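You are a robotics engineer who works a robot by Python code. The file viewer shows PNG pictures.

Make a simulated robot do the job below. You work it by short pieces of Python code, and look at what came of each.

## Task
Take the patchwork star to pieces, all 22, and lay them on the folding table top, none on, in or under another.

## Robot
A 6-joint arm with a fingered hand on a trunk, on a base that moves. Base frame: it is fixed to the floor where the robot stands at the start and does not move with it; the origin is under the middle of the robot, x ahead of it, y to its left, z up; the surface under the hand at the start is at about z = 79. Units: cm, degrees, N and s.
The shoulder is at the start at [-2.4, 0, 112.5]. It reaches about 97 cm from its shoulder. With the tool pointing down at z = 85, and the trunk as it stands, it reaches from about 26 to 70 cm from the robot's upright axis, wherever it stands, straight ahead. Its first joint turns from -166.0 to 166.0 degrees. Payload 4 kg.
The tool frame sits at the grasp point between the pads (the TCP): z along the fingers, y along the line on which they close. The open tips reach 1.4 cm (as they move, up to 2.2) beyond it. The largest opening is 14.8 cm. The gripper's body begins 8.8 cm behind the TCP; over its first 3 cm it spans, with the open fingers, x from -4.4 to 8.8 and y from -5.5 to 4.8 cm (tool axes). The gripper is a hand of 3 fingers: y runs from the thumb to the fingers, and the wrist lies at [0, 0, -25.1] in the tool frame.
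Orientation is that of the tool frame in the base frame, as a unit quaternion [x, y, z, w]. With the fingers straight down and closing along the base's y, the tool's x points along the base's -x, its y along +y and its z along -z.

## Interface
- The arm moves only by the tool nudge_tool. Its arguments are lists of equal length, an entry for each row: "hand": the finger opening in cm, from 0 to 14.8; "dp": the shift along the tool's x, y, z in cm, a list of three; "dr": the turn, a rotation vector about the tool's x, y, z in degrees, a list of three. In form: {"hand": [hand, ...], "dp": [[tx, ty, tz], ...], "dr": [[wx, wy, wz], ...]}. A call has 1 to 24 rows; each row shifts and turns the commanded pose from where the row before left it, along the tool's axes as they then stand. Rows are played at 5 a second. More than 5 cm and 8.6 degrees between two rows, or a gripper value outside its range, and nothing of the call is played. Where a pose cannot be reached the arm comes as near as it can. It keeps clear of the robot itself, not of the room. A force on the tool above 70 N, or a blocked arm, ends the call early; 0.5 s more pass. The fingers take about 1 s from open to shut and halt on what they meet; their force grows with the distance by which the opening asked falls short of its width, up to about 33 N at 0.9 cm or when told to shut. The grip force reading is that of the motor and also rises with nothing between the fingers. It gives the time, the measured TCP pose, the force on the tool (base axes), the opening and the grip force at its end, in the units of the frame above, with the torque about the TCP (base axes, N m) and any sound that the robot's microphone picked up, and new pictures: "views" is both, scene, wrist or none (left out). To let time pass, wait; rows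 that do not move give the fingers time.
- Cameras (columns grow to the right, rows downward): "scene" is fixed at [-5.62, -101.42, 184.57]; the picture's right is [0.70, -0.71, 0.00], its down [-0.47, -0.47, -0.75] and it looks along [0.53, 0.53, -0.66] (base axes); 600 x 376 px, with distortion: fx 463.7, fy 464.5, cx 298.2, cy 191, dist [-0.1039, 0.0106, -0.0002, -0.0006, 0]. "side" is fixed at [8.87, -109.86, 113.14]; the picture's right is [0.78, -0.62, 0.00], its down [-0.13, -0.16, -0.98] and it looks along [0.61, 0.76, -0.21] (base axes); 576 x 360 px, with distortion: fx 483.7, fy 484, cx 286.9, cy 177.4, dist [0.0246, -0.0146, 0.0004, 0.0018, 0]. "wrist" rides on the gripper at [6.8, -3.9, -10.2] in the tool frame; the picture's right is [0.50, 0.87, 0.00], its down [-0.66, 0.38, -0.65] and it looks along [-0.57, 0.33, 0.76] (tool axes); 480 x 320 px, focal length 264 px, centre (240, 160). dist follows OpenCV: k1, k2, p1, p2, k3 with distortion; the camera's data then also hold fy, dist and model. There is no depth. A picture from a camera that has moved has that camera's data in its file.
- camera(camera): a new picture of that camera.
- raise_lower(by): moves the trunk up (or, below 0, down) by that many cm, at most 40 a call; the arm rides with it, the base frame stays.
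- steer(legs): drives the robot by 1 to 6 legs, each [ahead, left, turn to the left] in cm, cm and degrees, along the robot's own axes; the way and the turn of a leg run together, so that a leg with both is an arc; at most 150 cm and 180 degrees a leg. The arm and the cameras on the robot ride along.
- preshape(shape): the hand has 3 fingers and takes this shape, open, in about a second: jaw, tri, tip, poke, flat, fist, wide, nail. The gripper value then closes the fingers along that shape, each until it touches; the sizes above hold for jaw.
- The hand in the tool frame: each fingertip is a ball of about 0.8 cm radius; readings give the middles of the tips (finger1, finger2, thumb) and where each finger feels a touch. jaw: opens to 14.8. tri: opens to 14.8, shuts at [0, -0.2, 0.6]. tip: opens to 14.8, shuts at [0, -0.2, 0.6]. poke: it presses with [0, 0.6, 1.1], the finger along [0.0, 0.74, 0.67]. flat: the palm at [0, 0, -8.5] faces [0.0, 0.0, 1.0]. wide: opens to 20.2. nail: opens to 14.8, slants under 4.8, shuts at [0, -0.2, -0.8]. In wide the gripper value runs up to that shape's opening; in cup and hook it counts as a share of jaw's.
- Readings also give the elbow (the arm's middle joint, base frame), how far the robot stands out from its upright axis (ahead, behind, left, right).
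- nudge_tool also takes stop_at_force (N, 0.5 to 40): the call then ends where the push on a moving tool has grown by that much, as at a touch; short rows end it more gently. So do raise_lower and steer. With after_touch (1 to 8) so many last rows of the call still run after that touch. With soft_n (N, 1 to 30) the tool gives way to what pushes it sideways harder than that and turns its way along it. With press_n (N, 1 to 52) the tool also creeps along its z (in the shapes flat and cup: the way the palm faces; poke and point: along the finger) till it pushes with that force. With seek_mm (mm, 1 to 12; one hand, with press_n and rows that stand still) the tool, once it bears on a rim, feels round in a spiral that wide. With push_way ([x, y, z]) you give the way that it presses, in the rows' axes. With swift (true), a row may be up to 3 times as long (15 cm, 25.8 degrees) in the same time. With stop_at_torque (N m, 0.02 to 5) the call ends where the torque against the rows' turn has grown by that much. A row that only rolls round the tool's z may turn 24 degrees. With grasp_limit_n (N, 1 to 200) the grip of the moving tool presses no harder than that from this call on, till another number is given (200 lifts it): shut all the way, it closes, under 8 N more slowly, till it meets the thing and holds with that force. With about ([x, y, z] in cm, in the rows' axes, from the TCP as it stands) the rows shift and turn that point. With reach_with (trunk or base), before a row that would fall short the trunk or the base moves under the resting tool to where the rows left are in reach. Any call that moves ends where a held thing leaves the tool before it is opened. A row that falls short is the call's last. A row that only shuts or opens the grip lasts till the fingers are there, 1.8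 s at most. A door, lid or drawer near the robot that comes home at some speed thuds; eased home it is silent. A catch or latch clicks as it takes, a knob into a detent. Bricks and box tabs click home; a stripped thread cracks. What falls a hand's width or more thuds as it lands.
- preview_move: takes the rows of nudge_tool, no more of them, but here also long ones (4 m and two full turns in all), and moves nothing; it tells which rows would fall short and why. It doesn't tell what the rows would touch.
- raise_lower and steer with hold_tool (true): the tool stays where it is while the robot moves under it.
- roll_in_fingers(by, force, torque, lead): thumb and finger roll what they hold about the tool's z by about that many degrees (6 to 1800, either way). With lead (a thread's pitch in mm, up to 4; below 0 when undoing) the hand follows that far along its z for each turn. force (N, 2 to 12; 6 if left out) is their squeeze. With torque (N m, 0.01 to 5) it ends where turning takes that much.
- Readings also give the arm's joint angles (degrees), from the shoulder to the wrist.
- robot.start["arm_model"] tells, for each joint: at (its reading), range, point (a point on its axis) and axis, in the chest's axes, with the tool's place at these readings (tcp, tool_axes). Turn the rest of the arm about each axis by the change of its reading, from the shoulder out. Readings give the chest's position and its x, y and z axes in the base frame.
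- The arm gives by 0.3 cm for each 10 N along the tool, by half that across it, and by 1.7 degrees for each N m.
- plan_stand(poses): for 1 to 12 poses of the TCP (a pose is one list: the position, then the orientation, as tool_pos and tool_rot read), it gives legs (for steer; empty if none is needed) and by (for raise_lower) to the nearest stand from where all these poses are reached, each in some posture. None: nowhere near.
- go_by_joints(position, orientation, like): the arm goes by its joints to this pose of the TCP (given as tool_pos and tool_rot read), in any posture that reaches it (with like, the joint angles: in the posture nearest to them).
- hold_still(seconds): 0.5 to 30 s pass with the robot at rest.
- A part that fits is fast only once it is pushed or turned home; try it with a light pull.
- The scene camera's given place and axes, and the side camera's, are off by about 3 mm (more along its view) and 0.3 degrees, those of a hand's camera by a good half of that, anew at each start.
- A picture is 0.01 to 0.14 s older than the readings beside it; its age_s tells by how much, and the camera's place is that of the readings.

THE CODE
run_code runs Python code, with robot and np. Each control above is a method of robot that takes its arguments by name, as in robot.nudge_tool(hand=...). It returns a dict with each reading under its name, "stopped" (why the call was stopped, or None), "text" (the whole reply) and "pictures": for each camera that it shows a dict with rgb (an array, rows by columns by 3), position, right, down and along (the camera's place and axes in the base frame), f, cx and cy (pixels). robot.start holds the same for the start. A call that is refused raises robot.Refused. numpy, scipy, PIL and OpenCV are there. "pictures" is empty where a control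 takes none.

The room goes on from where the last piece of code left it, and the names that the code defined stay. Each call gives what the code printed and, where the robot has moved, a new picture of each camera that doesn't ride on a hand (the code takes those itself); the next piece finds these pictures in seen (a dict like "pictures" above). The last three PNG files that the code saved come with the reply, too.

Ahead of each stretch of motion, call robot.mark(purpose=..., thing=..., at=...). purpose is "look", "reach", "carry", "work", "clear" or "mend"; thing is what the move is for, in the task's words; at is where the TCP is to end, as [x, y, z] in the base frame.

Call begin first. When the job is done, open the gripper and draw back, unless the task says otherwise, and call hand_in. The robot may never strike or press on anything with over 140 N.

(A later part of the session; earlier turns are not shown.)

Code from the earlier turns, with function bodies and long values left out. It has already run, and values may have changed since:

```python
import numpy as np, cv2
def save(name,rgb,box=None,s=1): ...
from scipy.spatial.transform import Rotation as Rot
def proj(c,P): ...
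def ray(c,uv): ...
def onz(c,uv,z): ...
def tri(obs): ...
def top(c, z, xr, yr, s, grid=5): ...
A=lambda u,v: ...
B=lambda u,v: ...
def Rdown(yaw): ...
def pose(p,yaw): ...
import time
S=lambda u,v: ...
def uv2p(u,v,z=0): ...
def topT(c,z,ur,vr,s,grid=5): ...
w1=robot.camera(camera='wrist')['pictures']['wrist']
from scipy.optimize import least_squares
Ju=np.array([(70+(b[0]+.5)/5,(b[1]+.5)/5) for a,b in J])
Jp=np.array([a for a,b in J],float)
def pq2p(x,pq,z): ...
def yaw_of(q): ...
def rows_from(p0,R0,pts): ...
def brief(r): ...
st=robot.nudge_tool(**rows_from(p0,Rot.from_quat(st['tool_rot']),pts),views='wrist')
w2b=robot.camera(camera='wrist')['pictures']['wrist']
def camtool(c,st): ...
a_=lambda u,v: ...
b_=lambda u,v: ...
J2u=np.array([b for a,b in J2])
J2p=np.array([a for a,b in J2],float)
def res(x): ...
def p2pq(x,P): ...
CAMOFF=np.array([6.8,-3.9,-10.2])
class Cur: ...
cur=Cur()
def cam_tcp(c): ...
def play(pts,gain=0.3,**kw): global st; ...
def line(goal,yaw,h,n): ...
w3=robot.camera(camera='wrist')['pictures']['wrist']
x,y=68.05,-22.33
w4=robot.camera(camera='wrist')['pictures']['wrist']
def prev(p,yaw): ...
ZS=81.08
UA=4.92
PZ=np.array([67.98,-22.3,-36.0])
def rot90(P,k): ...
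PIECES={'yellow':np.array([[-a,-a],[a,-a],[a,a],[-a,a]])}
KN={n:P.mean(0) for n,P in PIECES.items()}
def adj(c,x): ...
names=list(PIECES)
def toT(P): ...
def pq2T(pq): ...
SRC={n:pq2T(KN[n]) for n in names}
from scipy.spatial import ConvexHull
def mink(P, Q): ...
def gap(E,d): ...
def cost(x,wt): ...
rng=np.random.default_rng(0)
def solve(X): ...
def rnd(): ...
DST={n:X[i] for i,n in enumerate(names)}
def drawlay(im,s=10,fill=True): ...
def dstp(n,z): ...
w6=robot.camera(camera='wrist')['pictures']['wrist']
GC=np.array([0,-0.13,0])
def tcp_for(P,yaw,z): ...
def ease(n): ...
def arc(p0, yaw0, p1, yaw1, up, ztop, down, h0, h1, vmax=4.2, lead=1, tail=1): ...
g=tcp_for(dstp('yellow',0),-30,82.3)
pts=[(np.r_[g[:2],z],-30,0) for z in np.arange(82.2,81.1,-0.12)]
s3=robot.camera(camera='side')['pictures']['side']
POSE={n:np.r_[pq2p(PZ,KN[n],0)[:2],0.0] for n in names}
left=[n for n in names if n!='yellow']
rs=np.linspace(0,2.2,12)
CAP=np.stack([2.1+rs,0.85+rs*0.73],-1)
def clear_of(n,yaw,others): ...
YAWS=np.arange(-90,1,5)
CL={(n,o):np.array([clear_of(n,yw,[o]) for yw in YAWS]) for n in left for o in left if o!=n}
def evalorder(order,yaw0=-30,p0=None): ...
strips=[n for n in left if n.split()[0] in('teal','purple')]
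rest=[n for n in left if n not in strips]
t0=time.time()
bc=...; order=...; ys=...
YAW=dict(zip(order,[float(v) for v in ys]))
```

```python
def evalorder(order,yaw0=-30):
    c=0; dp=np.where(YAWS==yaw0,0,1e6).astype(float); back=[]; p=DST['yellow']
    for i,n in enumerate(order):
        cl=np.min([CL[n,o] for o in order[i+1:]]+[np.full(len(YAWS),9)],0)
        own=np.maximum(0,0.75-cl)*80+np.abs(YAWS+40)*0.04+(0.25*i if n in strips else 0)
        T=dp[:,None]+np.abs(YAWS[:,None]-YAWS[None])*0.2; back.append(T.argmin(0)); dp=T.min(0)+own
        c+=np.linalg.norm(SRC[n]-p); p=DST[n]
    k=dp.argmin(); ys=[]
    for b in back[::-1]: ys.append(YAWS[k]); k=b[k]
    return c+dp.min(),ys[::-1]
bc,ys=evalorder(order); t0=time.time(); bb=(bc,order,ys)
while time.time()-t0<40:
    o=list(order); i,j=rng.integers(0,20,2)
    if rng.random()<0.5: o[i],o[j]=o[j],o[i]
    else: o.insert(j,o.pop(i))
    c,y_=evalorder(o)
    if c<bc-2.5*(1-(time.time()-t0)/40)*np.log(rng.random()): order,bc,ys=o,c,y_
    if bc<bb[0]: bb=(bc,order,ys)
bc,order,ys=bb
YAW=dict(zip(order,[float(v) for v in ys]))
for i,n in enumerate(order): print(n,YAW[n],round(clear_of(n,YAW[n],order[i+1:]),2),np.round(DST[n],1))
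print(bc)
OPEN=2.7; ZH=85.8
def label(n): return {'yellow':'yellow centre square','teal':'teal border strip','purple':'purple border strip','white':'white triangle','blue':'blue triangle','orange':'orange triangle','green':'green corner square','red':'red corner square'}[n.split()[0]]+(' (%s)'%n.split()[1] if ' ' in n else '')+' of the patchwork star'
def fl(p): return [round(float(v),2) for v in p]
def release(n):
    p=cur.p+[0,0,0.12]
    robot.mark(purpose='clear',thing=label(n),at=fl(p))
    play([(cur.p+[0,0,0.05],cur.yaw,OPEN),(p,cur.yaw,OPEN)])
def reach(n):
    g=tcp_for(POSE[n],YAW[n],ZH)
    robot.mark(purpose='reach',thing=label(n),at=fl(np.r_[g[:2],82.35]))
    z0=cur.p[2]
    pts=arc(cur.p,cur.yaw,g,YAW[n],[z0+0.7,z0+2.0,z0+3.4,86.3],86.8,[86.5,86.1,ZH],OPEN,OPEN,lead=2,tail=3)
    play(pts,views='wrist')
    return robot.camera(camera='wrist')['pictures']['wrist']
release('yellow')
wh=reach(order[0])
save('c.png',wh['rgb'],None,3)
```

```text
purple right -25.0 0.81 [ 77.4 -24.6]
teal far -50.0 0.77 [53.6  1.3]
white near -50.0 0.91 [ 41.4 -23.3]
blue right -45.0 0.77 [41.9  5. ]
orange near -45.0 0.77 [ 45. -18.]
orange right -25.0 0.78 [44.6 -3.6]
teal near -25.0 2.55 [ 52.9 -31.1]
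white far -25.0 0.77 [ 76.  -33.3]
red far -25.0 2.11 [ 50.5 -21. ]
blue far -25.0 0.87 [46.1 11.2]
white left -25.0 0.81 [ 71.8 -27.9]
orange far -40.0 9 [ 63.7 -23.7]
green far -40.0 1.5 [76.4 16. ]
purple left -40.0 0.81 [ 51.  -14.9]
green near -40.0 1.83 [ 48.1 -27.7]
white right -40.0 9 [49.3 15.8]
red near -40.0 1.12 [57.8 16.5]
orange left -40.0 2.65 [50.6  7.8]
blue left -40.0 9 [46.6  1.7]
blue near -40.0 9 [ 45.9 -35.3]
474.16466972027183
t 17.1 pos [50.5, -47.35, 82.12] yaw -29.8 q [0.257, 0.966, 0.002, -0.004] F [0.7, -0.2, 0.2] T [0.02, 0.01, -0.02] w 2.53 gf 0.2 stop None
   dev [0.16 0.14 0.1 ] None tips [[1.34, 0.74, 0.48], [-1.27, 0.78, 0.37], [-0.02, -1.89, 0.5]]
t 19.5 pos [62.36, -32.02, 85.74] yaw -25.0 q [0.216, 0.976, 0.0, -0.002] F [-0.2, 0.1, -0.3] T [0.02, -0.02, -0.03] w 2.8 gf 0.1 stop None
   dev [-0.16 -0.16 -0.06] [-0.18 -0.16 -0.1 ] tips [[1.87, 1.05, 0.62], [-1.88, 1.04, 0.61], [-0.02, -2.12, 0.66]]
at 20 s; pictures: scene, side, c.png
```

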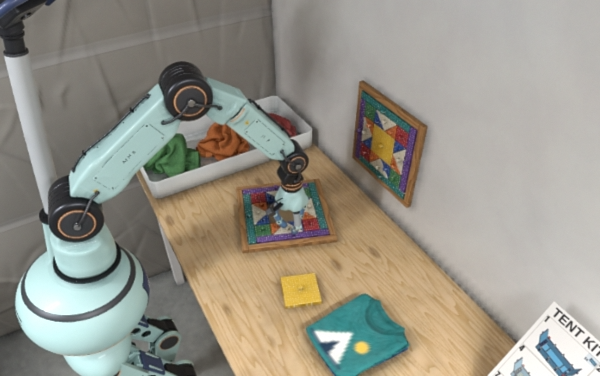

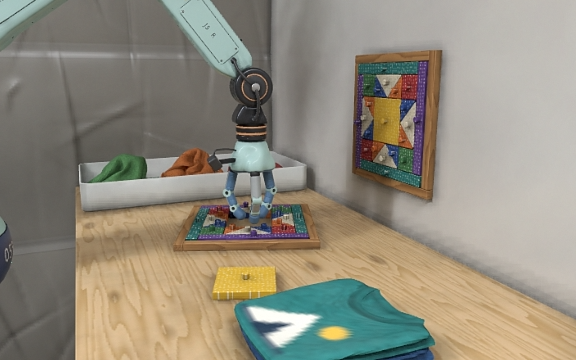

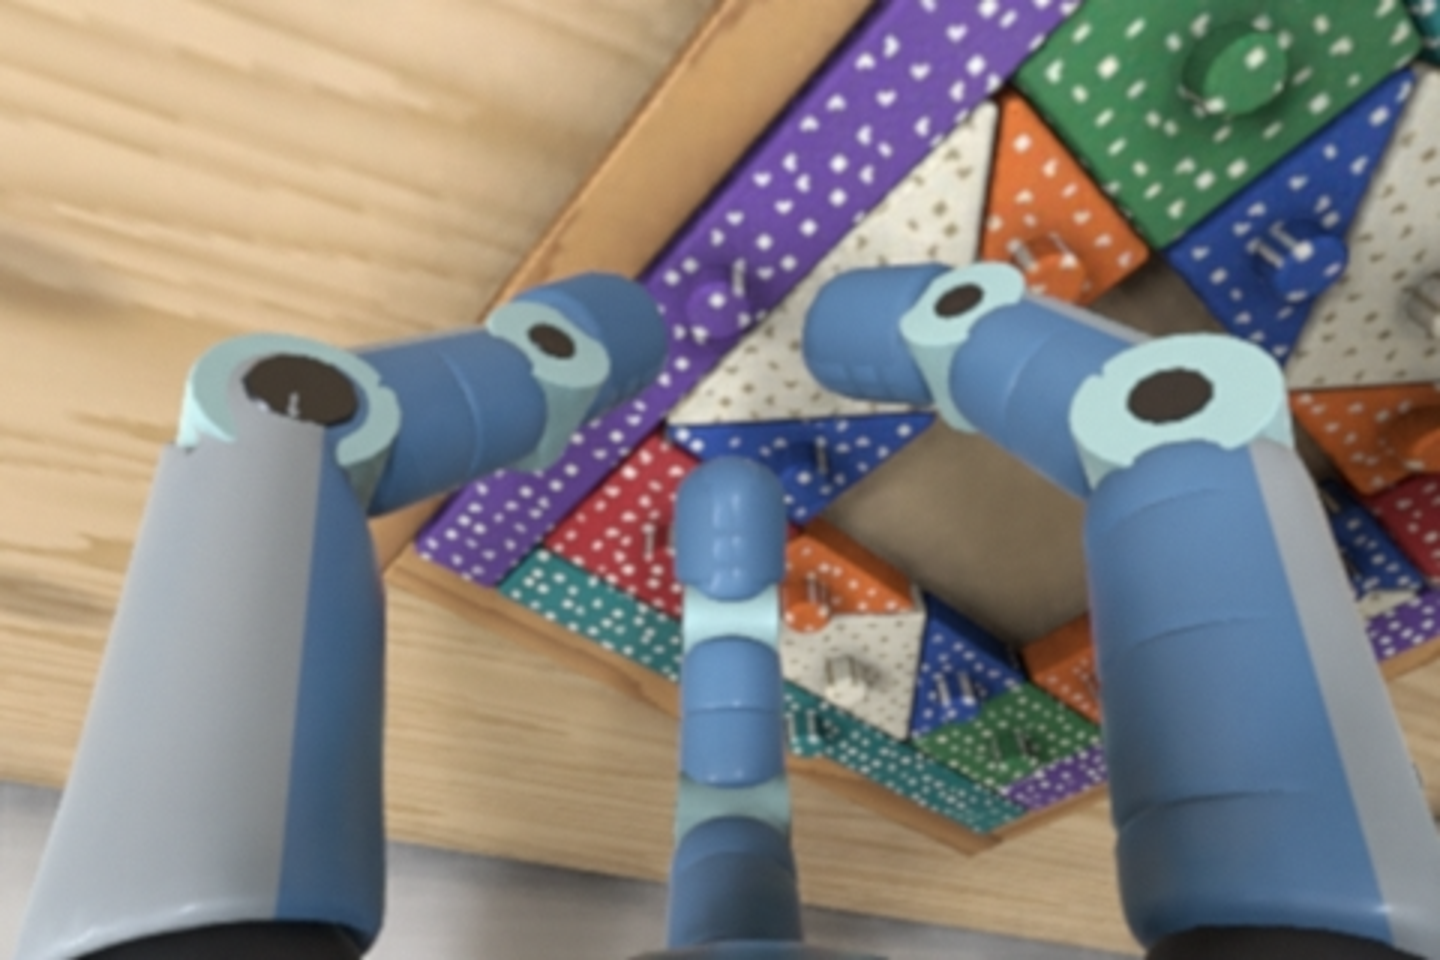

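```python
RT=np.array([0.4997,0.8662,0.0]); DN=np.array([-0.6553,0.3783,-0.6537]); AL=np.cross(RT,DN)
CAMC=CAMOFF-0.10*RT+0.06*np.array([-0.866,0.5,0])
def wcam(pic,p,R):
    return dict(rgb=pic['rgb'],position=p+R.apply(CAMC),right=R.apply(RT),down=R.apply(DN),along=R.apply(AL),f=264.2,cx=239.5,cy=159.5)
FM=np.zeros((320,480),np.uint8)
for P in ([(0,960),(20,900),(150,440),(180,370),(230,330),(350,335),(480,310),(560,268),(620,262),(672,300),(680,360),(620,425),(560,475),(375,522),(395,600),(395,960)],
          [(1440,960),(1440,880),(1310,460),(1295,370),(1230,325),(1150,325),(1030,280),(990,252),(860,258),(800,300),(795,360),(850,408),(945,440),(1075,510),(1110,960)],
          [(665,960),(668,490),(700,452),(760,450),(795,490),(808,960)]):
    cv2.fillPoly(FM,[(np.array(P)/3).astype(np.int32)],1)
FM=cv2.dilate(FM,np.ones((3,3),np.uint8))
HUE={'orange':(19,11),'red':(352,11),'green':(128,24),'teal':(178,17),'blue':(226,13),'purple':(264,17)}
def colmask(rgb,col):
    h=cv2.cvtColor(rgb.astype(np.float32)/255,cv2.COLOR_RGB2HSV); H,S_,V=h[...,0],h[...,1],h[...,2]
    k=cv2.getStructuringElement(cv2.MORPH_ELLIPSE,(9,9))
    if col=='white':
        m=((S_<0.235)&(V>0.42)&(H>25)&(H<90)).astype(np.uint8)|((S_<0.08)&(V>0.5)).astype(np.uint8)
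        m=cv2.morphologyEx(m,cv2.MORPH_OPEN,np.ones((2,2),np.uint8),anchor=(0,0)) if False else m
        return m.astype(np.float32)
    h0,dh=HUE[col]; m=((np.abs((H-h0+180)%360-180)<dh)&(S_>(0.58 if col=='orange' else 0.36))&(V>0.1)).astype(np.uint8)
    return cv2.morphologyEx(m,cv2.MORPH_CLOSE,k).astype(np.float32)
def outline(n,ps,shrink=0.05):
    P=PIECES[n]-KN[n]
    E=ConvexHull(P); V=P[E.vertices]; out=[]
    for i in range(len(V)):
        e1=V[i]-V[i-1]; e2=V[(i+1)%len(V)]-V[i]; n1=np.array([e1[1],-e1[0]])/np.linalg.norm(e1); n2=np.array([e2[1],-e2[0]])/np.linalg.norm(e2)
        out.append(V[i]-np.linalg.solve(np.array([n1,n2]),[shrink,shrink]))
    return pq2p([ps[0],ps[1],PZ[2]+ps[2]],np.array(out),0)[:,:2]
CIR=0.6*np.stack([np.cos(np.linspace(0,2*np.pi,16,endpoint=False)),np.sin(np.linspace(0,2*np.pi,16,endpoint=False))],-1)
def at(P,z): return np.c_[P,np.full(len(P),z)]
SS=3
def fillh(im,c,P3,v):
    if (((P3-c['position'])@c['along'])<1).any(): return
    uv=((proj(c,P3)+0.5)*SS-0.5).astype(np.float32); h=cv2.convexHull(uv)
    cv2.fillConvexPoly(im,np.round(h*8).astype(np.int32),v,shift=3)
def locate(n,c,others,rng_=0.6):
    M=cv2.resize(colmask(c['rgb'],n.split()[0]),None,fx=SS,fy=SS,interpolation=cv2.INTER_LINEAR)*2-1
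    M[cv2.resize(FM,None,fx=SS,fy=SS,interpolation=cv2.INTER_NEAREST)>0]=0
    occ=np.zeros(M.shape,np.uint8); kocc=np.zeros(M.shape,np.uint8)
    for o in others:
        fillh(occ,c,at(outline(o,POSE[o],-0.05),ZS),1); fillh(kocc,c,np.r_[at(CIR*1.2+POSE[o][:2],ZS),at(CIR*1.2+POSE[o][:2],ZS+1)],1)
    Fo=pq2p(PZ,np.array([[-1,-1],[1,-1],[1,1],[-1,1]])*14.4,80.5); Fi=pq2p(PZ,np.array([[-1,-1],[1,-1],[1,1],[-1,1]])*12.35,80.5)
    for i in range(4): fillh(occ,c,np.array([Fo[i],Fo[i-1],Fi[i-1],Fi[i]]),1)
    M[kocc>0]=0
    def sc_(ps):
        im=np.zeros(M.shape,np.uint8); O=outline(n,ps)
        fillh(im,c,np.r_[at(O,ZS),at(O,ZS-1.45)],1); im[occ>0]=0
        fillh(im,c,at(O,ZS),1); fillh(im,c,np.r_[at(CIR+ps[:2],ZS),at(CIR+ps[:2],ZS+1)],1)
        return -cv2.sumElems(cv2.bitwise_and(M,M,mask=im))[0]
    ps=POSE[n].copy(); b=sc_(ps)
    for stp in (0.24,0.12,0.06,0.03):
        for it in range(6):
            imp=False
            for d in ([1,0,0],[0,1,0],[0.81,-0.59,0],[0.59,0.81,0],[0,0,2.5 if n in strips else 12]):
                for sg in (1,-1):
                    q=ps+sg*stp*np.array(d); v=sc_(q)+40*np.sum((q-POSE[n])[:2]**2)
                    if v<b-1e-6: b=v; ps=q; imp=True
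            if not imp: break
    return ps
def overlay(n,c,ps,name='c.png',box=(130,10,350,180),s=4):
    im=cv2.resize(c['rgb'],None,fx=s,fy=s,interpolation=cv2.INTER_CUBIC)
    for P3,colr in ((at(outline(n,ps),ZS),(0,255,0)),(at(CIR+ps[:2],ZS+1),(0,255,0))):
        cv2.polylines(im,[np.round(((proj(c,P3)+0.5)*s-0.5)*8).astype(np.int32)],True,colr,1,cv2.LINE_AA,3)
    save(name,im,tuple(v*s for v in box))
def look(i):
    global est,wc
    n=order[i]; wc=wcam(wh,cur.p,cur.R); est=locate(n,wc,order[i+1:]); print(n,'shift',np.round(est-POSE[n],2)); overlay(n,wc,est)
mc,Rc=cam_tcp(wh); cur.p=(2*(mc+np.array(st['tool_pos']))/2+cur.p)/3; cur.R=Rc*Rot.from_rotvec(0.5*(Rc.inv()*Rot.from_quat(st['tool_rot'])).as_rotvec())
print(cur.p,(Rdown(-25).inv()*Rc).as_rotvec(degrees=True),(Rdown(-25).inv()*Rot.from_quat(st['tool_rot'])).as_rotvec(degrees=True))
t0=time.time(); look(0); print(time.time()-t0)
for o in ['green near','blue near','orange right','white right','blue right']: print(o,np.round(locate(o,wc,[k for k in order if k!=o])-POSE[o],2))
```

```text
[ 62.39086661 -31.9814939   85.74055938] [-0.04723073  0.15420078  0.12030366] [ 0.0496233   0.22383624 -0.04185634]
purple right shift [-0.36 -0.15  0.3 ]
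1.966944694519043
green near [-0.41 -0.04  0.  ]
blue near [-0.41  0.02  0.  ]
orange right [-0.43 -0.15  0.72]
white right [-0.28 -0.17  0.  ]
blue right [-0.24 -0.24  0.36]
at 20 s; pictures: c.png
```

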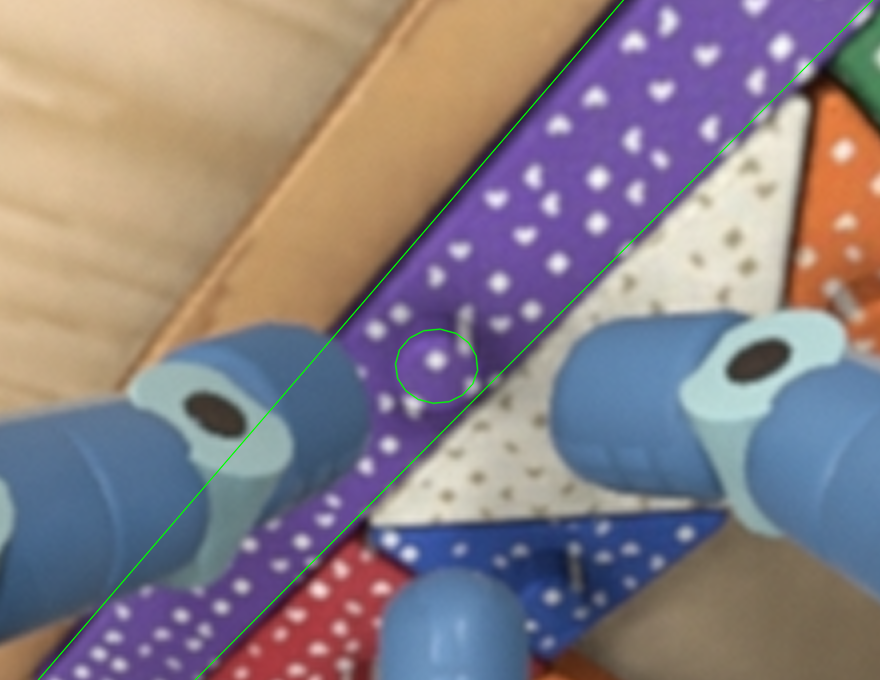

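```python
def pk(L): return np.array([a_ for a_,_ in L],float),np.array([((u+.5)/3,(v+.5)/3) for _,(u,v) in L])
J4=pk([((0,-1,0,0),(463,200)),((1,-2,0,0),(60,275)),((2,-2,0,0),(12,475)),((1,0,0,0),(595,540)),((2,1,0,0),(652,718)),((1,2,0,0),(925,698)),((0,1,0,0),(925,505)),((-1,1,0,0),(1155,318)),((-1,0,0,0),(945,125)),((2,2,0,0),(805,778)),((2,2,1,1),(806,835))])
J3=pk([((0,-1,0,0),(490,168)),((1,-2,0,0),(124,233)),((2,-2,0,0),(70,422)),((1,0,0,0),(603,485)),((2,1,0,0),(653,660)),((1,2,0,0),(910,640)),((-1,1,0,0),(1100,275)),((-1,0,0,0),(912,98)),((-2,1,0,0),(1360,35)),((2,2,1,1),(803,781))])
J7=pk([((-1,-2,0,0),(1003,88)),((-1,-1,0,0),(1160,252)),((-2,-1,0,0),(1422,65)),((1,-2,0,0),(663,432)),((2,-2,0,0),(540,547)),((2,-2,1,-1),(412,547)),((1,0,0,0),(925,603)),((2,1,0,0),(908,740)),((2,2,1,1),(985,833)),((1,1,0,0),(1020,683))])
views=[(w1,(Jp,Ju),[56.63,-17.98,109.24]),(w2b,(J2p,J2u),[68.45,-22.25,90.0]),(w3,J3,[68.02,-22.33,84.42]),(w4,J4,[68.08,-22.36,82.47]),(wh,J7,[62.38,-32.0,85.74])]
def mkc(p,R,x):
    Rm=Rot.from_rotvec(x[3:6],degrees=True)
    return dict(position=p+R.apply(CAMOFF+x[:3]),right=R.apply(Rm.apply(RT)),down=R.apply(Rm.apply(DN)),along=R.apply(Rm.apply(AL)),f=264.2,cx=240,cy=160)
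VP=[((cam_tcp(c)[0]+np.array(p))/2,cam_tcp(c)[1]) for c,_,p in views]
def res(x):
    out=[]
    for k,(c,(P,U),_) in enumerate(views):
        e=x[12+6*k:18+6*k]; cc=mkc(VP[k][0]+e[:3],VP[k][1]*Rot.from_rotvec(e[3:],degrees=True),x[6:12])
        out+=[((proj(cc,pq2p(x,P[:,:2]*x[3]+P[:,2:]*x[4],x[5]))-U)/0.7).ravel(),e[:3]/0.07,e[3:]/0.08]
    out+=[x[6:9]/0.18,x[9:12]/0.18,[(x[5]-81.06)/0.08]]
    # the gripped knob in w5: top centre seen at about (722,398)/3, and it stands at the grip centre
    cc=mkc(np.zeros(3),Rot.identity(),x[6:12]); out+=[(proj(cc,np.array([0.02,-0.17,0.5]))-np.array([722,398])/3)/np.array([1.5,4])]
    return np.concatenate(out)
f=least_squares(res,np.r_[PZ,4.95,2.47,81.06,np.zeros(36)]); np.set_printoptions(suppress=True,linewidth=160)
print(np.round(f.x[:12],3),np.sqrt((f.fun**2).mean())); print(np.round(f.x[12:].reshape(5,6),2))
BA=f.x.copy()
```

```text
[ 67.9   -22.319 -36.107   4.942   2.487  81.056  -0.182  -0.111  -0.083  -0.035   0.255   0.04 ] 1.6040336996751778
[[ 0.   -0.01  0.04 -0.02 -0.03  0.08]
 [-0.03 -0.03 -0.06  0.04 -0.03 -0.03]
 [-0.01  0.05  0.05 -0.07  0.1  -0.04]
 [ 0.   -0.07 -0.03  0.03  0.01  0.06]
 [ 0.04  0.06 -0.    0.02 -0.   -0.07]]
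at 20 s; pictures: none, as the robot has not moved
```

```python
def wcam(pic,p,R):
    c=mkc(p,R,BA[6:12]); c['rgb']=pic['rgb']; c['cx']=239.5; c['cy']=159.5; return c
PZ=BA[:3].copy(); ZS=81.06
k_=BA[3]/UA
PIECES={n:P*k_ for n,P in PIECES.items()}; KN={n:P.mean(0) for n,P in PIECES.items()}; UA=BA[3]
POSE={n:np.r_[pq2p(PZ,KN[n],0)[:2],0.0] for n in names}
cur.p=VP[4][0]+BA[36:39]; cur.R=VP[4][1]*Rot.from_rotvec(BA[39:42],degrees=True); print(cur.p)
look(0)
for o in ['green near','blue near','orange right','white right','blue right']: print(o,np.round(locate(o,wc,[k for k in order if k!=o])-POSE[o],2))
im=cv2.resize(wc['rgb'],None,fx=3,fy=3,interpolation=cv2.INTER_CUBIC)
for o in order:
    for P3 in (at(outline(o,POSE[o]),ZS),at(CIR+POSE[o][:2],ZS+1)):
        cv2.polylines(im,[np.round(((proj(wc,P3)+0.5)*3-0.5)*8).astype(np.int32)],True,(0,255,0),1,cv2.LINE_AA,3)
save('b.png',im,(360,0,1440,860),1.2)
```

```text
[ 62.39819639 -31.95272184  85.71976013]
purple right shift [-0.24 -0.11  0.3 ]
green near [-0.27  0.    0.  ]
blue near [-0.22  0.07  0.72]
orange right [-0.26 -0.11  0.72]
white right [-0.14 -0.14  0.  ]
blue right [-0.1  -0.21  0.  ]
at 20 s; pictures: c.png, b.png
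```

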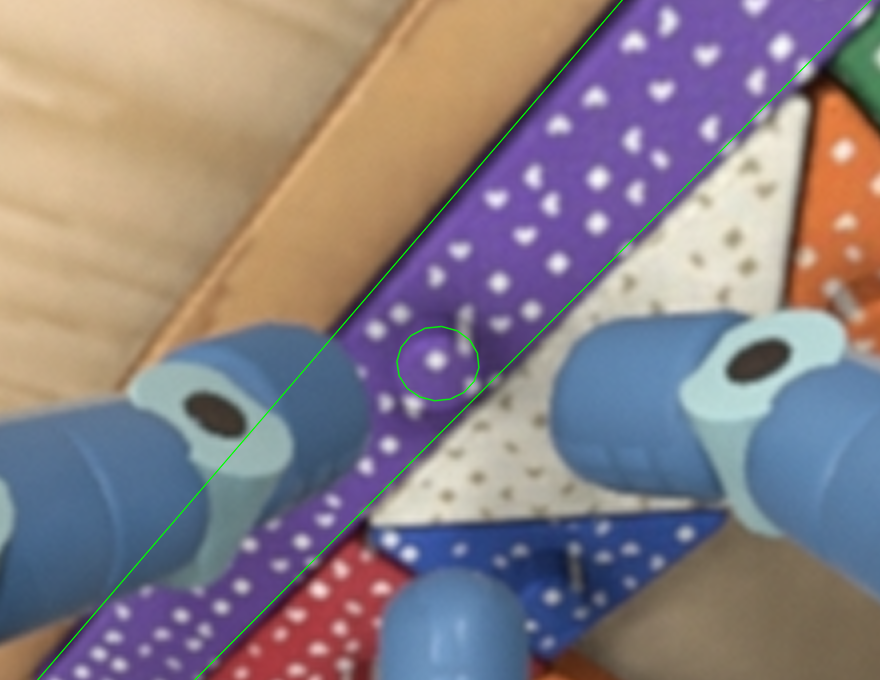

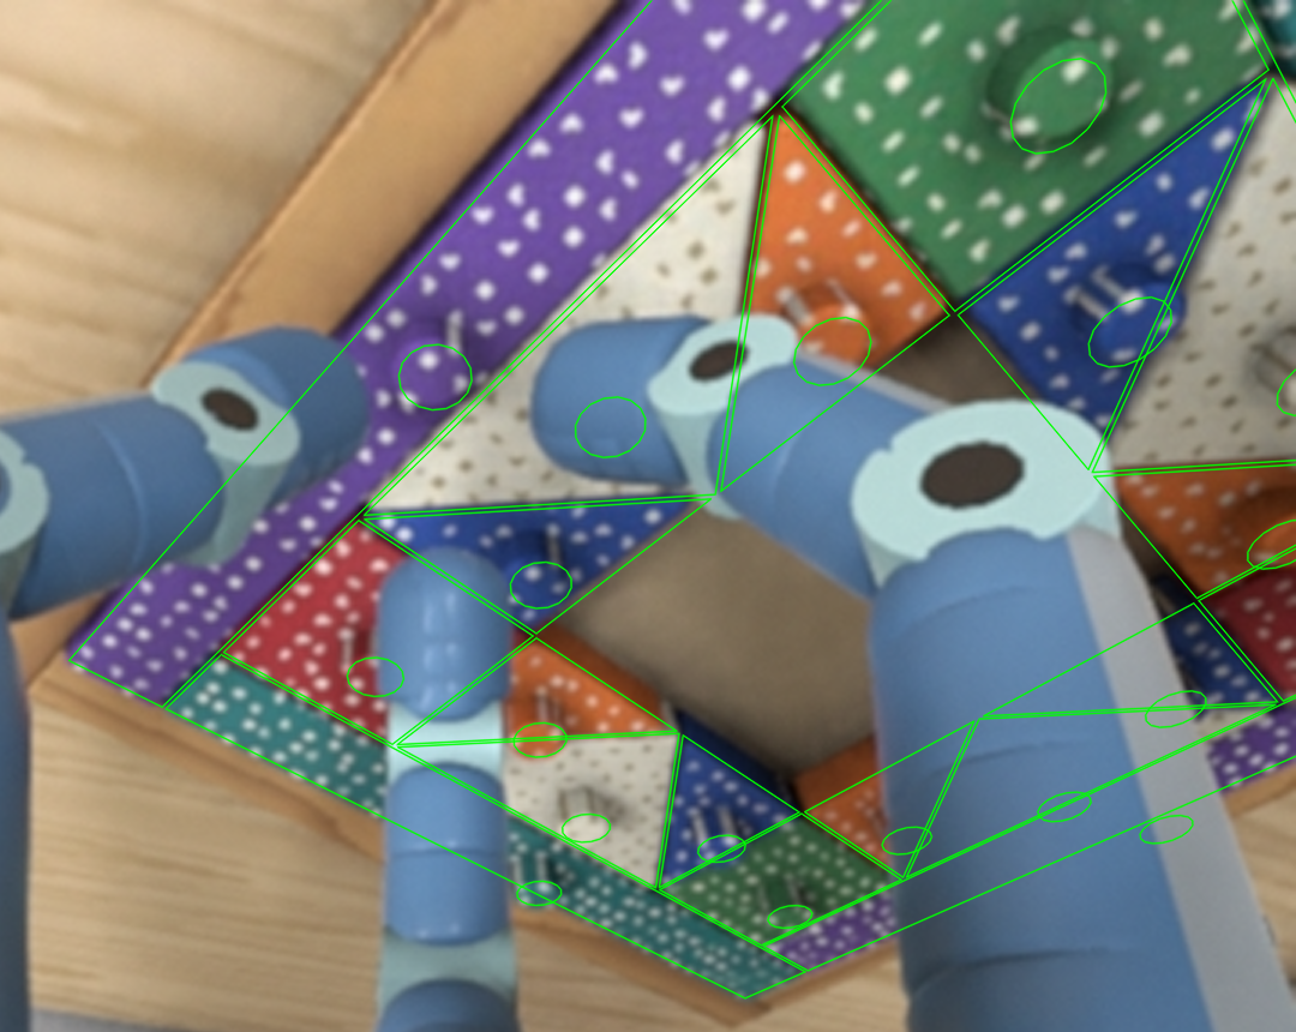

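```python
ZG=82.33; ZP=ZG-0.52
def touches(): 
    return st.get('touch')
def grip(n,xy):
    g=tcp_for(xy,YAW[n],ZG); yw=YAW[n]
    pts=[(np.r_[g[:2],z],yw,h) for z,h in ((85.0,OPEN),(83.9,OPEN),(83.05,OPEN),(82.62,OPEN),(82.52,OPEN),(82.42,2.0),(ZG,0),(ZG,0))]
    play(pts,gain=0.15,views='wrist'); print('   touch',touches())
    return 1.25<st['grip_width']<2.0 and st['grasp_force']>5 and touches() is not None and not st['stopped']
def carry(n):
    yw=YAW[n]; g=tcp_for(dstp(n,0),yw,ZP)
    robot.mark(purpose='carry',thing=label(n),at=fl(g))
    pts=arc(cur.p,yw,g,yw,[ZG+0.35,ZG+1.05,ZG+1.95,ZG+2.9,ZG+3.75,ZG+4.3],ZG+4.5,[86.4,85.5,84.3,83.1,82.3,ZP+0.15,ZP],0,0,lead=2,tail=3,vmax=4.0)
    assert len(pts)<=24,len(pts)
    play(pts,gain=0.15,views='wrist'); print('   touch',touches(),[l for l in st['text'].split('\n') if 'sound' in l or 'heard' in l])
    return 1.25<st['grip_width']<2.0 and not st['stopped']
n=order[0]
ok=grip(n,POSE[n][:2]+[-0.13,-0.14]); g1=st['pictures']['wrist']['rgb']; save('a.png',g1,None,2)
if ok:
    ok=carry(n); save('b.png',st['pictures']['wrist']['rgb'],None,2)
print(ok)
```

```text
t 22.2 pos [62.42, -32.06, 82.46] yaw -25.0 q [0.216, 0.976, 0.001, -0.002] F [-0.2, -0.3, 0.5] T [0.02, 0.0, -0.02] w 1.86 gf 7.3 stop None
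   dev [ 0.15 -0.01  0.13] [-0.06  0.06  0.04] tips [[1.08, 0.42, 0.26], [-1.07, 0.59, 0.37], [-0.06, -1.44, 0.4]]
   touch [[0.48, 0.19, 0.49], [-0.66, 0.18, 0.48], [-0.02, -0.73, 0.6]]
t 25.3 pos [67.95, -44.68, 82.13] yaw -25.2 q [0.218, 0.976, 0.0, 0.001] F [0.8, 0.1, 2.3] T [0.0, 0.05, 0.0] w 1.35 gf 8.0 stop None
   dev [ 0.12 -0.05  0.32] [-0.   -0.03  0.22] tips [[0.93, 0.5, 0.47], [-0.96, 0.57, 0.5], [0.0, -1.28, 0.56]]
   touch [[0.38, 0.26, 0.67], [-0.51, 0.23, 0.63], [0.03, -0.75, 0.73]] []
True
at 25 s; pictures: scene, side, a.png, b.png
```

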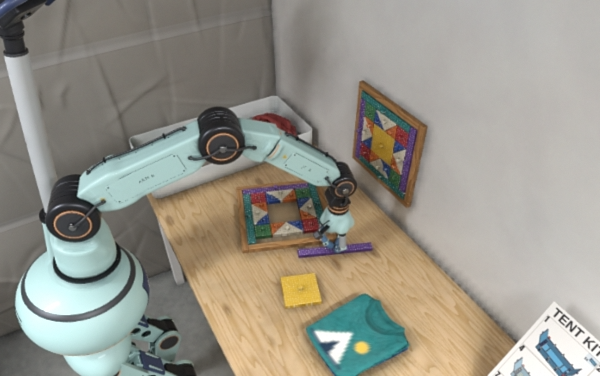

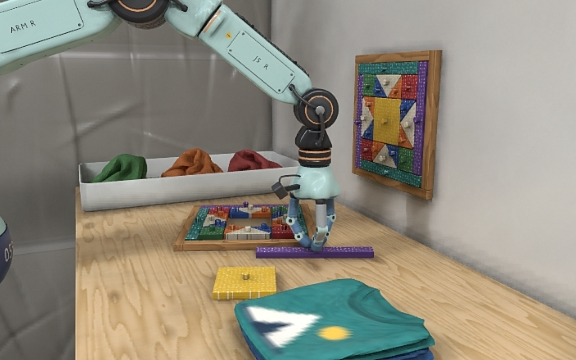

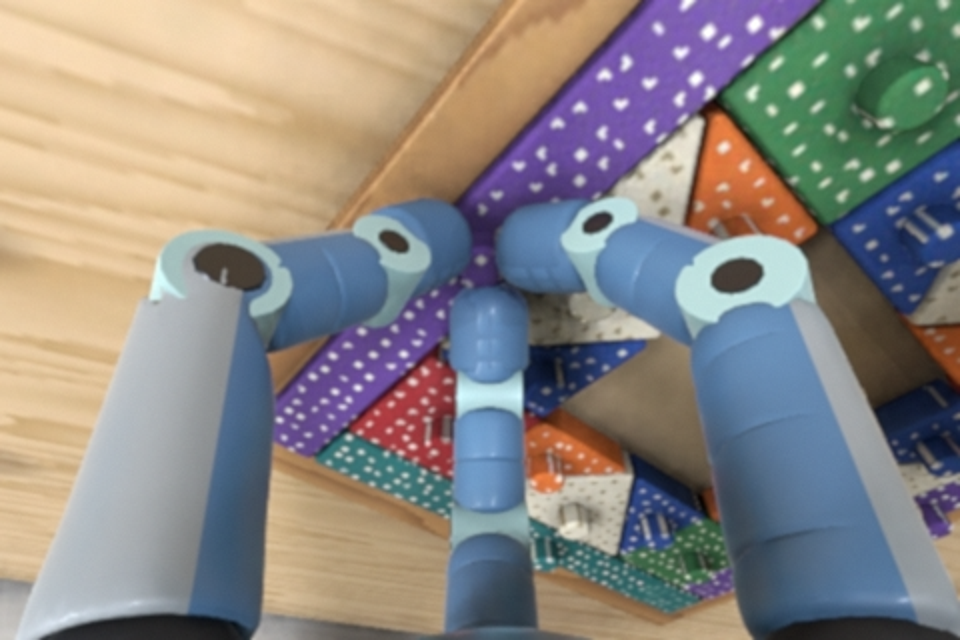

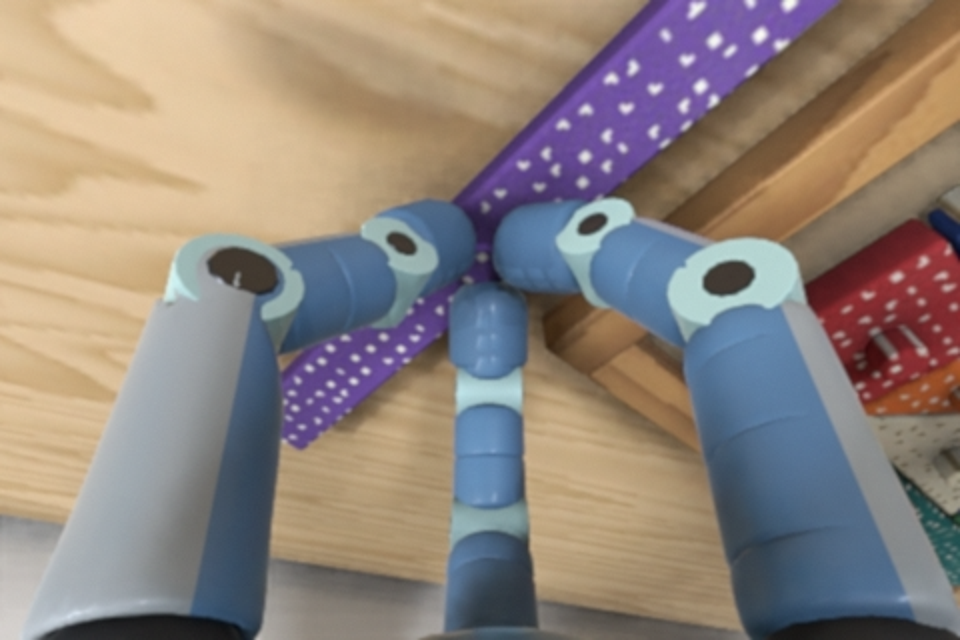

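```python
w8=robot.camera(camera='wrist')['pictures']['wrist']; print(cam_tcp(w8)[0],cur.p)
save('a.png',w8['rgb'],None,2)
s3=robot.camera(camera='side')['pictures']['side']; save('b.png',s3['rgb'],(240,200,390,275),9)
print(st['text'])
```

```text
[ 67.8244283  -44.65026329  82.02950619] [ 67.83538834 -44.63120187  81.85046296]
t: 25.3
tool_pos: [67.95, -44.68, 82.13]
tool_rot: [0.218, 0.976, 0.0, 0.001]
ft_force: [0.8, 0.1, 2.3]
wrist_torque: [0.0, 0.05, 0.0]
grip_width: 1.35
grasp_force: 8.0
shape: tip
fingertips: [[0.93, 0.5, 0.47], [-0.96, 0.57, 0.5], [0.0, -1.28, 0.56]]
touch: [[0.38, 0.26, 0.67], [-0.51, 0.23, 0.63], [0.03, -0.75, 0.73]]
joint angles: [14.4, 56.1, 0.0, 65.5, 2.4, 50.9, -96.8]
elbow: [43.18, -29.27, 126.21]
joints allow a turn about the tool's z of: [270.0, -70.0]
trunk travel left (down, up): [-27.5, 4.2]
robot x, y, heading: [14.4, -12.56, -15.9]
stands out: [65.6, 27.8, 34.0, 26.0]
chest position: [9.55, -11.04, 112.84]
chest axes: [[0.9527, -0.2739, -0.132], [0.2763, 0.9611, -0.0001], [0.1269, -0.0364, 0.9912]]
at 25 s; pictures: a.png, b.png
```

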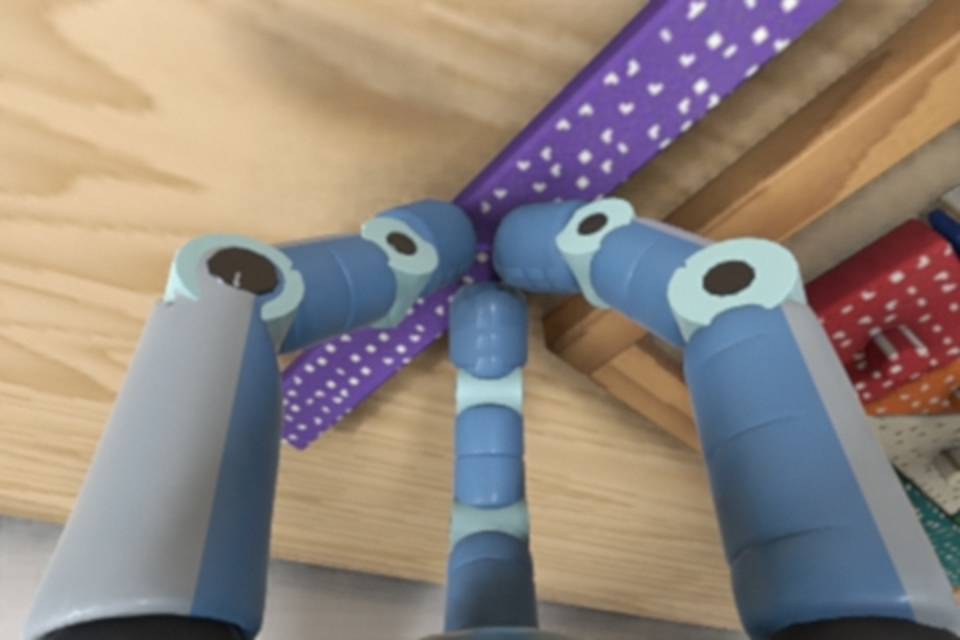

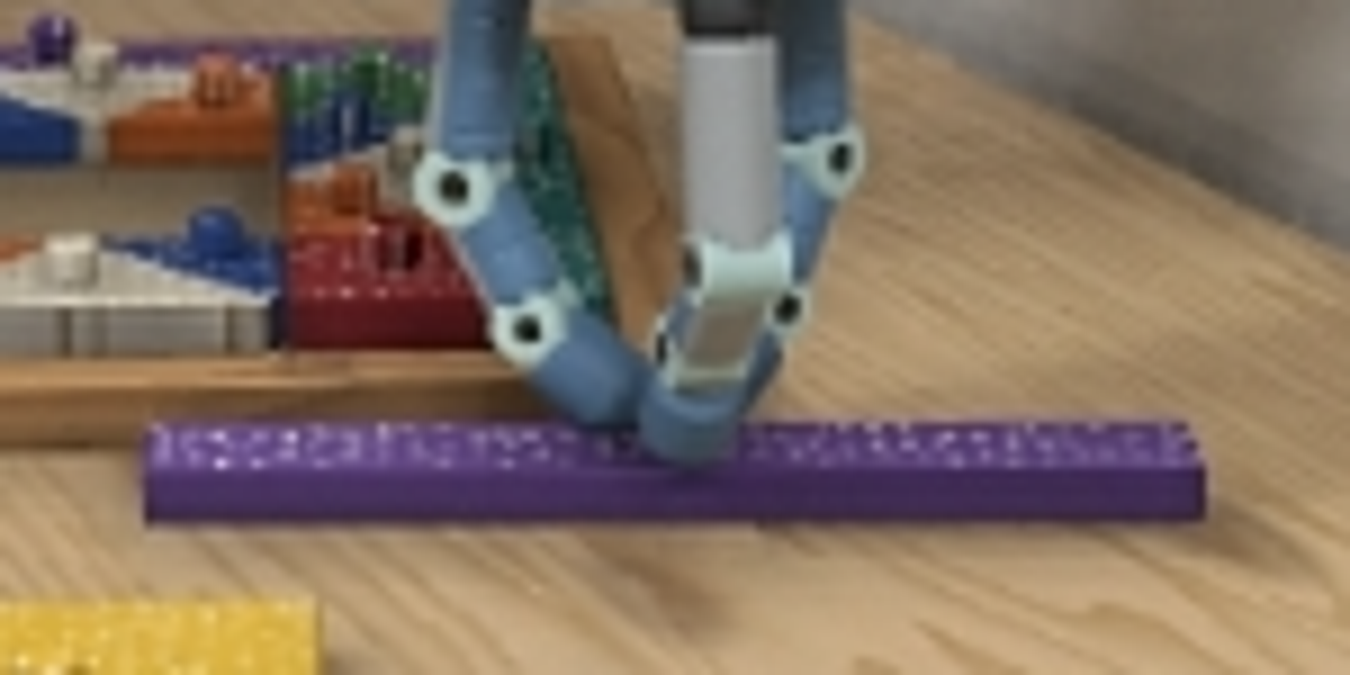

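```python
ZG=82.16; ZP=ZG-0.48
def release(n):
    p=cur.p+[0,0,0.45]
    robot.mark(purpose='clear',thing=label(n),at=fl(p))
    pts=[(cur.p.copy(),cur.yaw,2.2),(p,cur.yaw,OPEN)]
    R=Rdown(cur.yaw); play(pts,gain=0.0); cur.R=R
def reach(n):
    global wh
    g=tcp_for(POSE[n],YAW[n],ZH)
    robot.mark(purpose='reach',thing=label(n),at=fl(np.r_[g[:2],ZG]))
    z0=cur.p[2]
    pts=arc(cur.p,cur.yaw,g,YAW[n],[z0+0.7,z0+2.0,z0+3.3,86.3],86.8,[86.5,86.1,ZH],OPEN,OPEN,lead=2,tail=3)
    play(pts,gain=0.6,views='wrist')
    wh=robot.camera(camera='wrist')['pictures']['wrist']
def grip(n,xy):
    g=tcp_for(xy,YAW[n],ZG); yw=YAW[n]
    pts=[(np.r_[g[:2],z],yw,h) for z,h in ((85.0,OPEN),(83.9,OPEN),(83.05,OPEN),(82.58,OPEN),(82.35,2.1),(ZG,0),(ZG,0))]
    play(pts,gain=0.15,views='wrist'); print('   touch',touches())
    return 1.4<st['grip_width']<2.2 and st['grasp_force']>5 and touches() is not None and not st['stopped']
cur.p[2]=81.92
release(order[0]); reach(order[1]); look(1); save('b.png',wh['rgb'],None,2)
```

```text
t 26.2 pos [67.89, -44.48, 82.33] yaw -25.2 q [0.218, 0.976, 0.0, 0.001] F [-0.5, 0.1, 0.4] T [-0.01, 0.02, -0.03] w 2.63 gf 0.0 stop None
   dev [ 0.05  0.15 -0.04] None tips [[1.57, 0.88, 0.47], [-1.63, 0.96, 0.53], [0.0, -1.98, 0.49]]
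t 28.6 pos [77.76, -27.54, 85.77] yaw -49.9 q [0.422, 0.907, 0.001, -0.001] F [0.4, -0.7, -0.5] T [0.03, -0.04, 0.0] w 2.7 gf 0.1 stop None
   dev [ 0.05  0.25 -0.03] [-0.02  0.09  0.06] tips [[1.75, 0.93, 0.63], [-1.75, 0.97, 0.64], [0.02, -2.11, 0.6]]
teal far shift [ 0.07  0.04 -0.15]
at 29 s; pictures: scene, side, c.png, b.png
```

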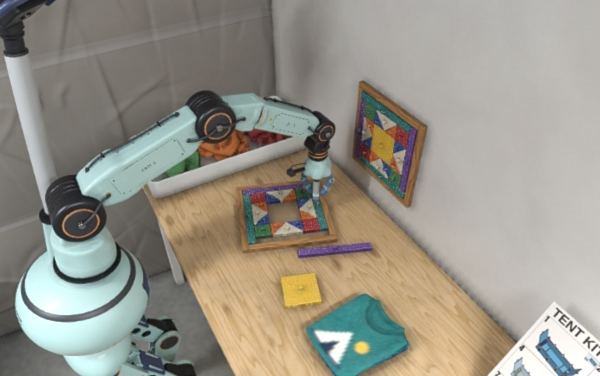

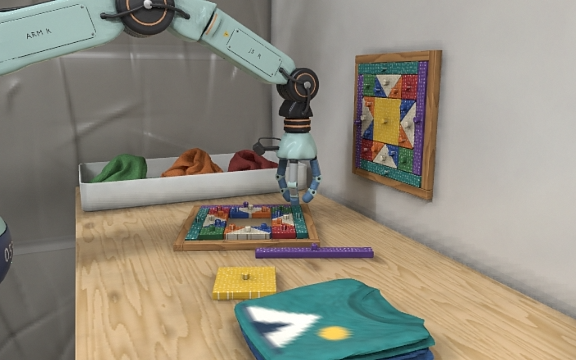

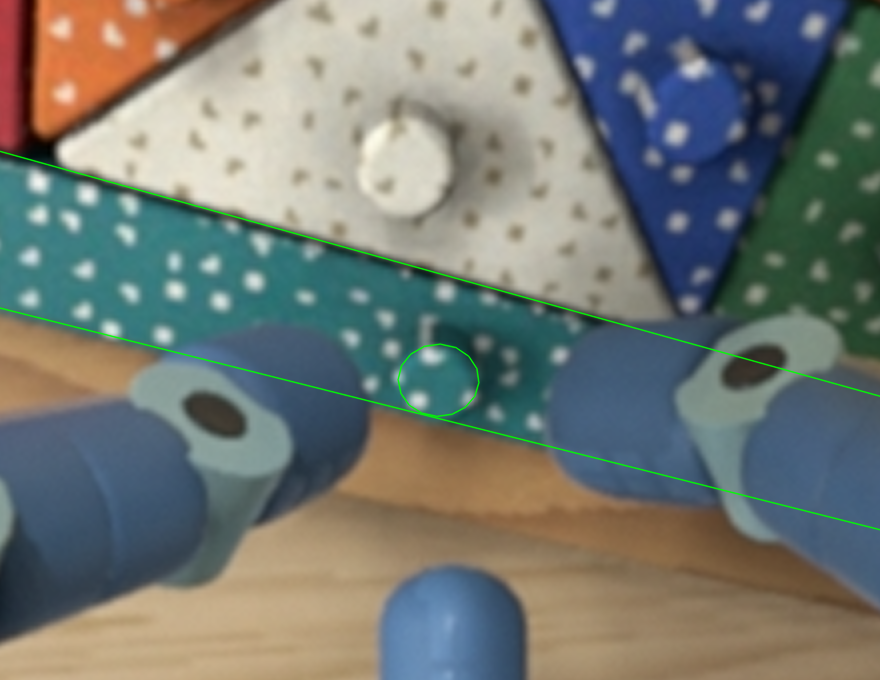

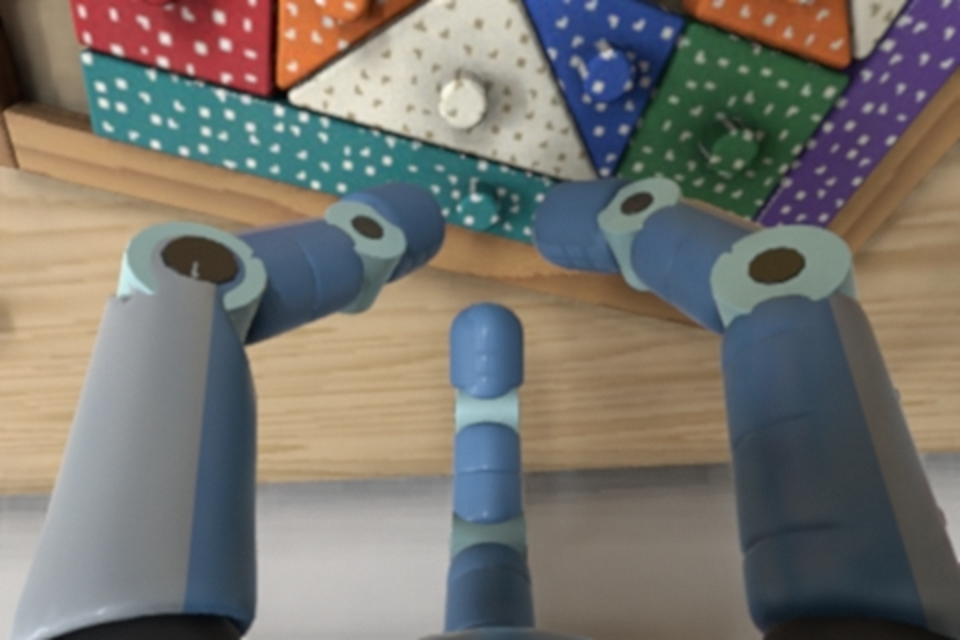

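```python
def step(i,dxy=(0,0),nxt=True):
    global g1,g2
    n=order[i]; lk=np.radians(YAW[n]+30)
    xy=est[:2]+0.07*np.array([np.cos(lk),np.sin(lk)])+np.array(dxy)
    ok=grip(n,xy); g1=st['pictures']['wrist']['rgb']
    if not ok: save('a.png',g1,None,2); print('GRIP NOT OK'); return
    ok=carry(n); g2=st['pictures']['wrist']['rgb']
    save('a.png',np.hstack([g1,g2]),None,1.3)
    if not ok: print('CARRY NOT OK'); return
    release(n)
    if nxt and i+1<len(order): reach(order[i+1]); look(i+1)
step(1)
```

```text
t 30.5 pos [77.98, -28.07, 82.42] yaw -50.1 q [0.423, 0.906, 0.0, 0.002] F [-1.0, -1.5, 10.0] T [-0.05, 0.13, 0.03] w 0.92 gf 1.6 stop None
   dev [ 0.13 -0.29  0.26] [-0.   -0.17  0.26] tips [[1.02, 0.73, 0.6], [-1.31, 0.79, 0.63], [0.06, -1.1, 0.6]]
   touch [[0.77, 0.66, 1.19], None, [0.04, -1.19, 1.31]]
GRIP NOT OK
at 30 s; pictures: scene, side, a.png
```

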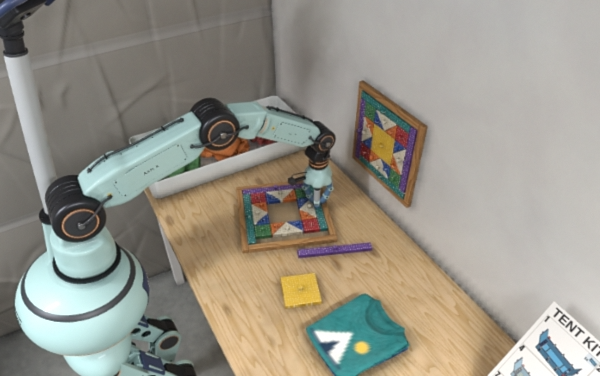

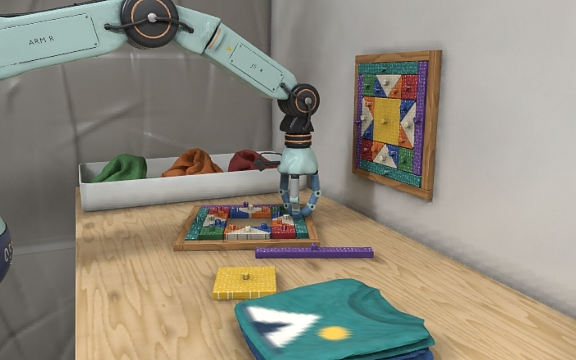

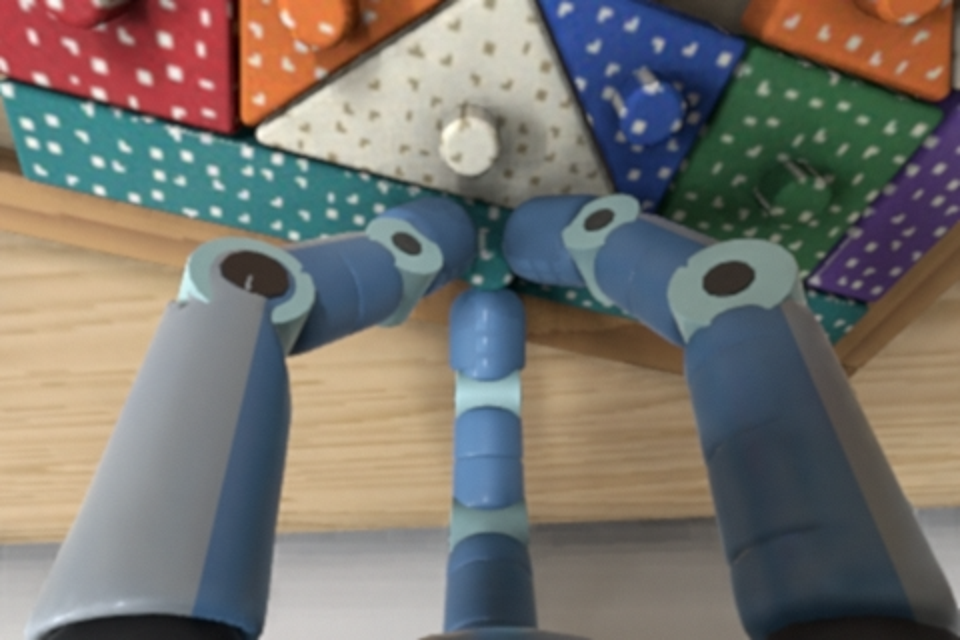

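```python
n=order[1]; print(cur.p)
robot.mark(purpose='mend',thing=label(n),at=fl(cur.p+[0,0,0.17]))
p=cur.p+[0,0,0.17]
play([(p,YAW[n],0),(p,YAW[n],0),(p,YAW[n],0)],gain=0.0,views='wrist'); print(st['text'])
save('a.png',st['pictures']['wrist']['rgb'],None,2)
s3=robot.camera(camera='side')['pictures']['side']; save('b.png',s3['rgb'],(250,160,350,245),10)
```

```text
[ 77.85656542 -27.81089643  82.19930694]
t 31.2 pos [78.03, -27.9, 82.41] yaw -50.0 q [0.422, 0.906, 0.001, 0.002] F [-0.2, -0.8, 0.8] T [-0.03, -0.02, -0.01] w 1.04 gf 7.7 stop None
   dev [ 0.17 -0.09  0.04] [-0.11 -0.    0.05] tips [[1.0, 0.56, 0.55], [-1.24, 0.59, 0.55], [-0.02, -1.13, 0.58]]
t: 31.2
tool_pos: [78.03, -27.9, 82.41]
tool_rot: [0.422, 0.906, 0.001, 0.002]
ft_force: [-0.2, -0.8, 0.8]
mean force: [0.66, -1.14, 1.93]
wrist_torque: [-0.03, -0.02, -0.01]
grip_width: 1.04
grasp_force: 7.7
shape: tip
fingertips: [[1.0, 0.56, 0.55], [-1.24, 0.59, 0.55], [-0.02, -1.13, 0.58]]
touch: [[0.5, 0.43, 0.61], [-0.66, 0.52, 0.69], [0.02, -0.75, 0.75]]
joint angles: [-2.3, 60.7, 0.0, 54.1, -0.3, 57.4, -53.6]
elbow: [47.25, -20.67, 122.64]
joints allow a turn about the tool's z of: [220.0, -110.0]
trunk travel left (down, up): [-27.5, 4.2]
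robot x, y, heading: [14.4, -12.56, -15.9]
stands out: [70.7, 27.8, 34.0, 26.0]
chest position: [9.48, -11.12, 113.01]
chest axes: [[0.9526, -0.2738, -0.1322], [0.2763, 0.9611, 0.0001], [0.127, -0.0366, 0.9912]]
at 31 s; pictures: scene, side, a.png, b.png
```

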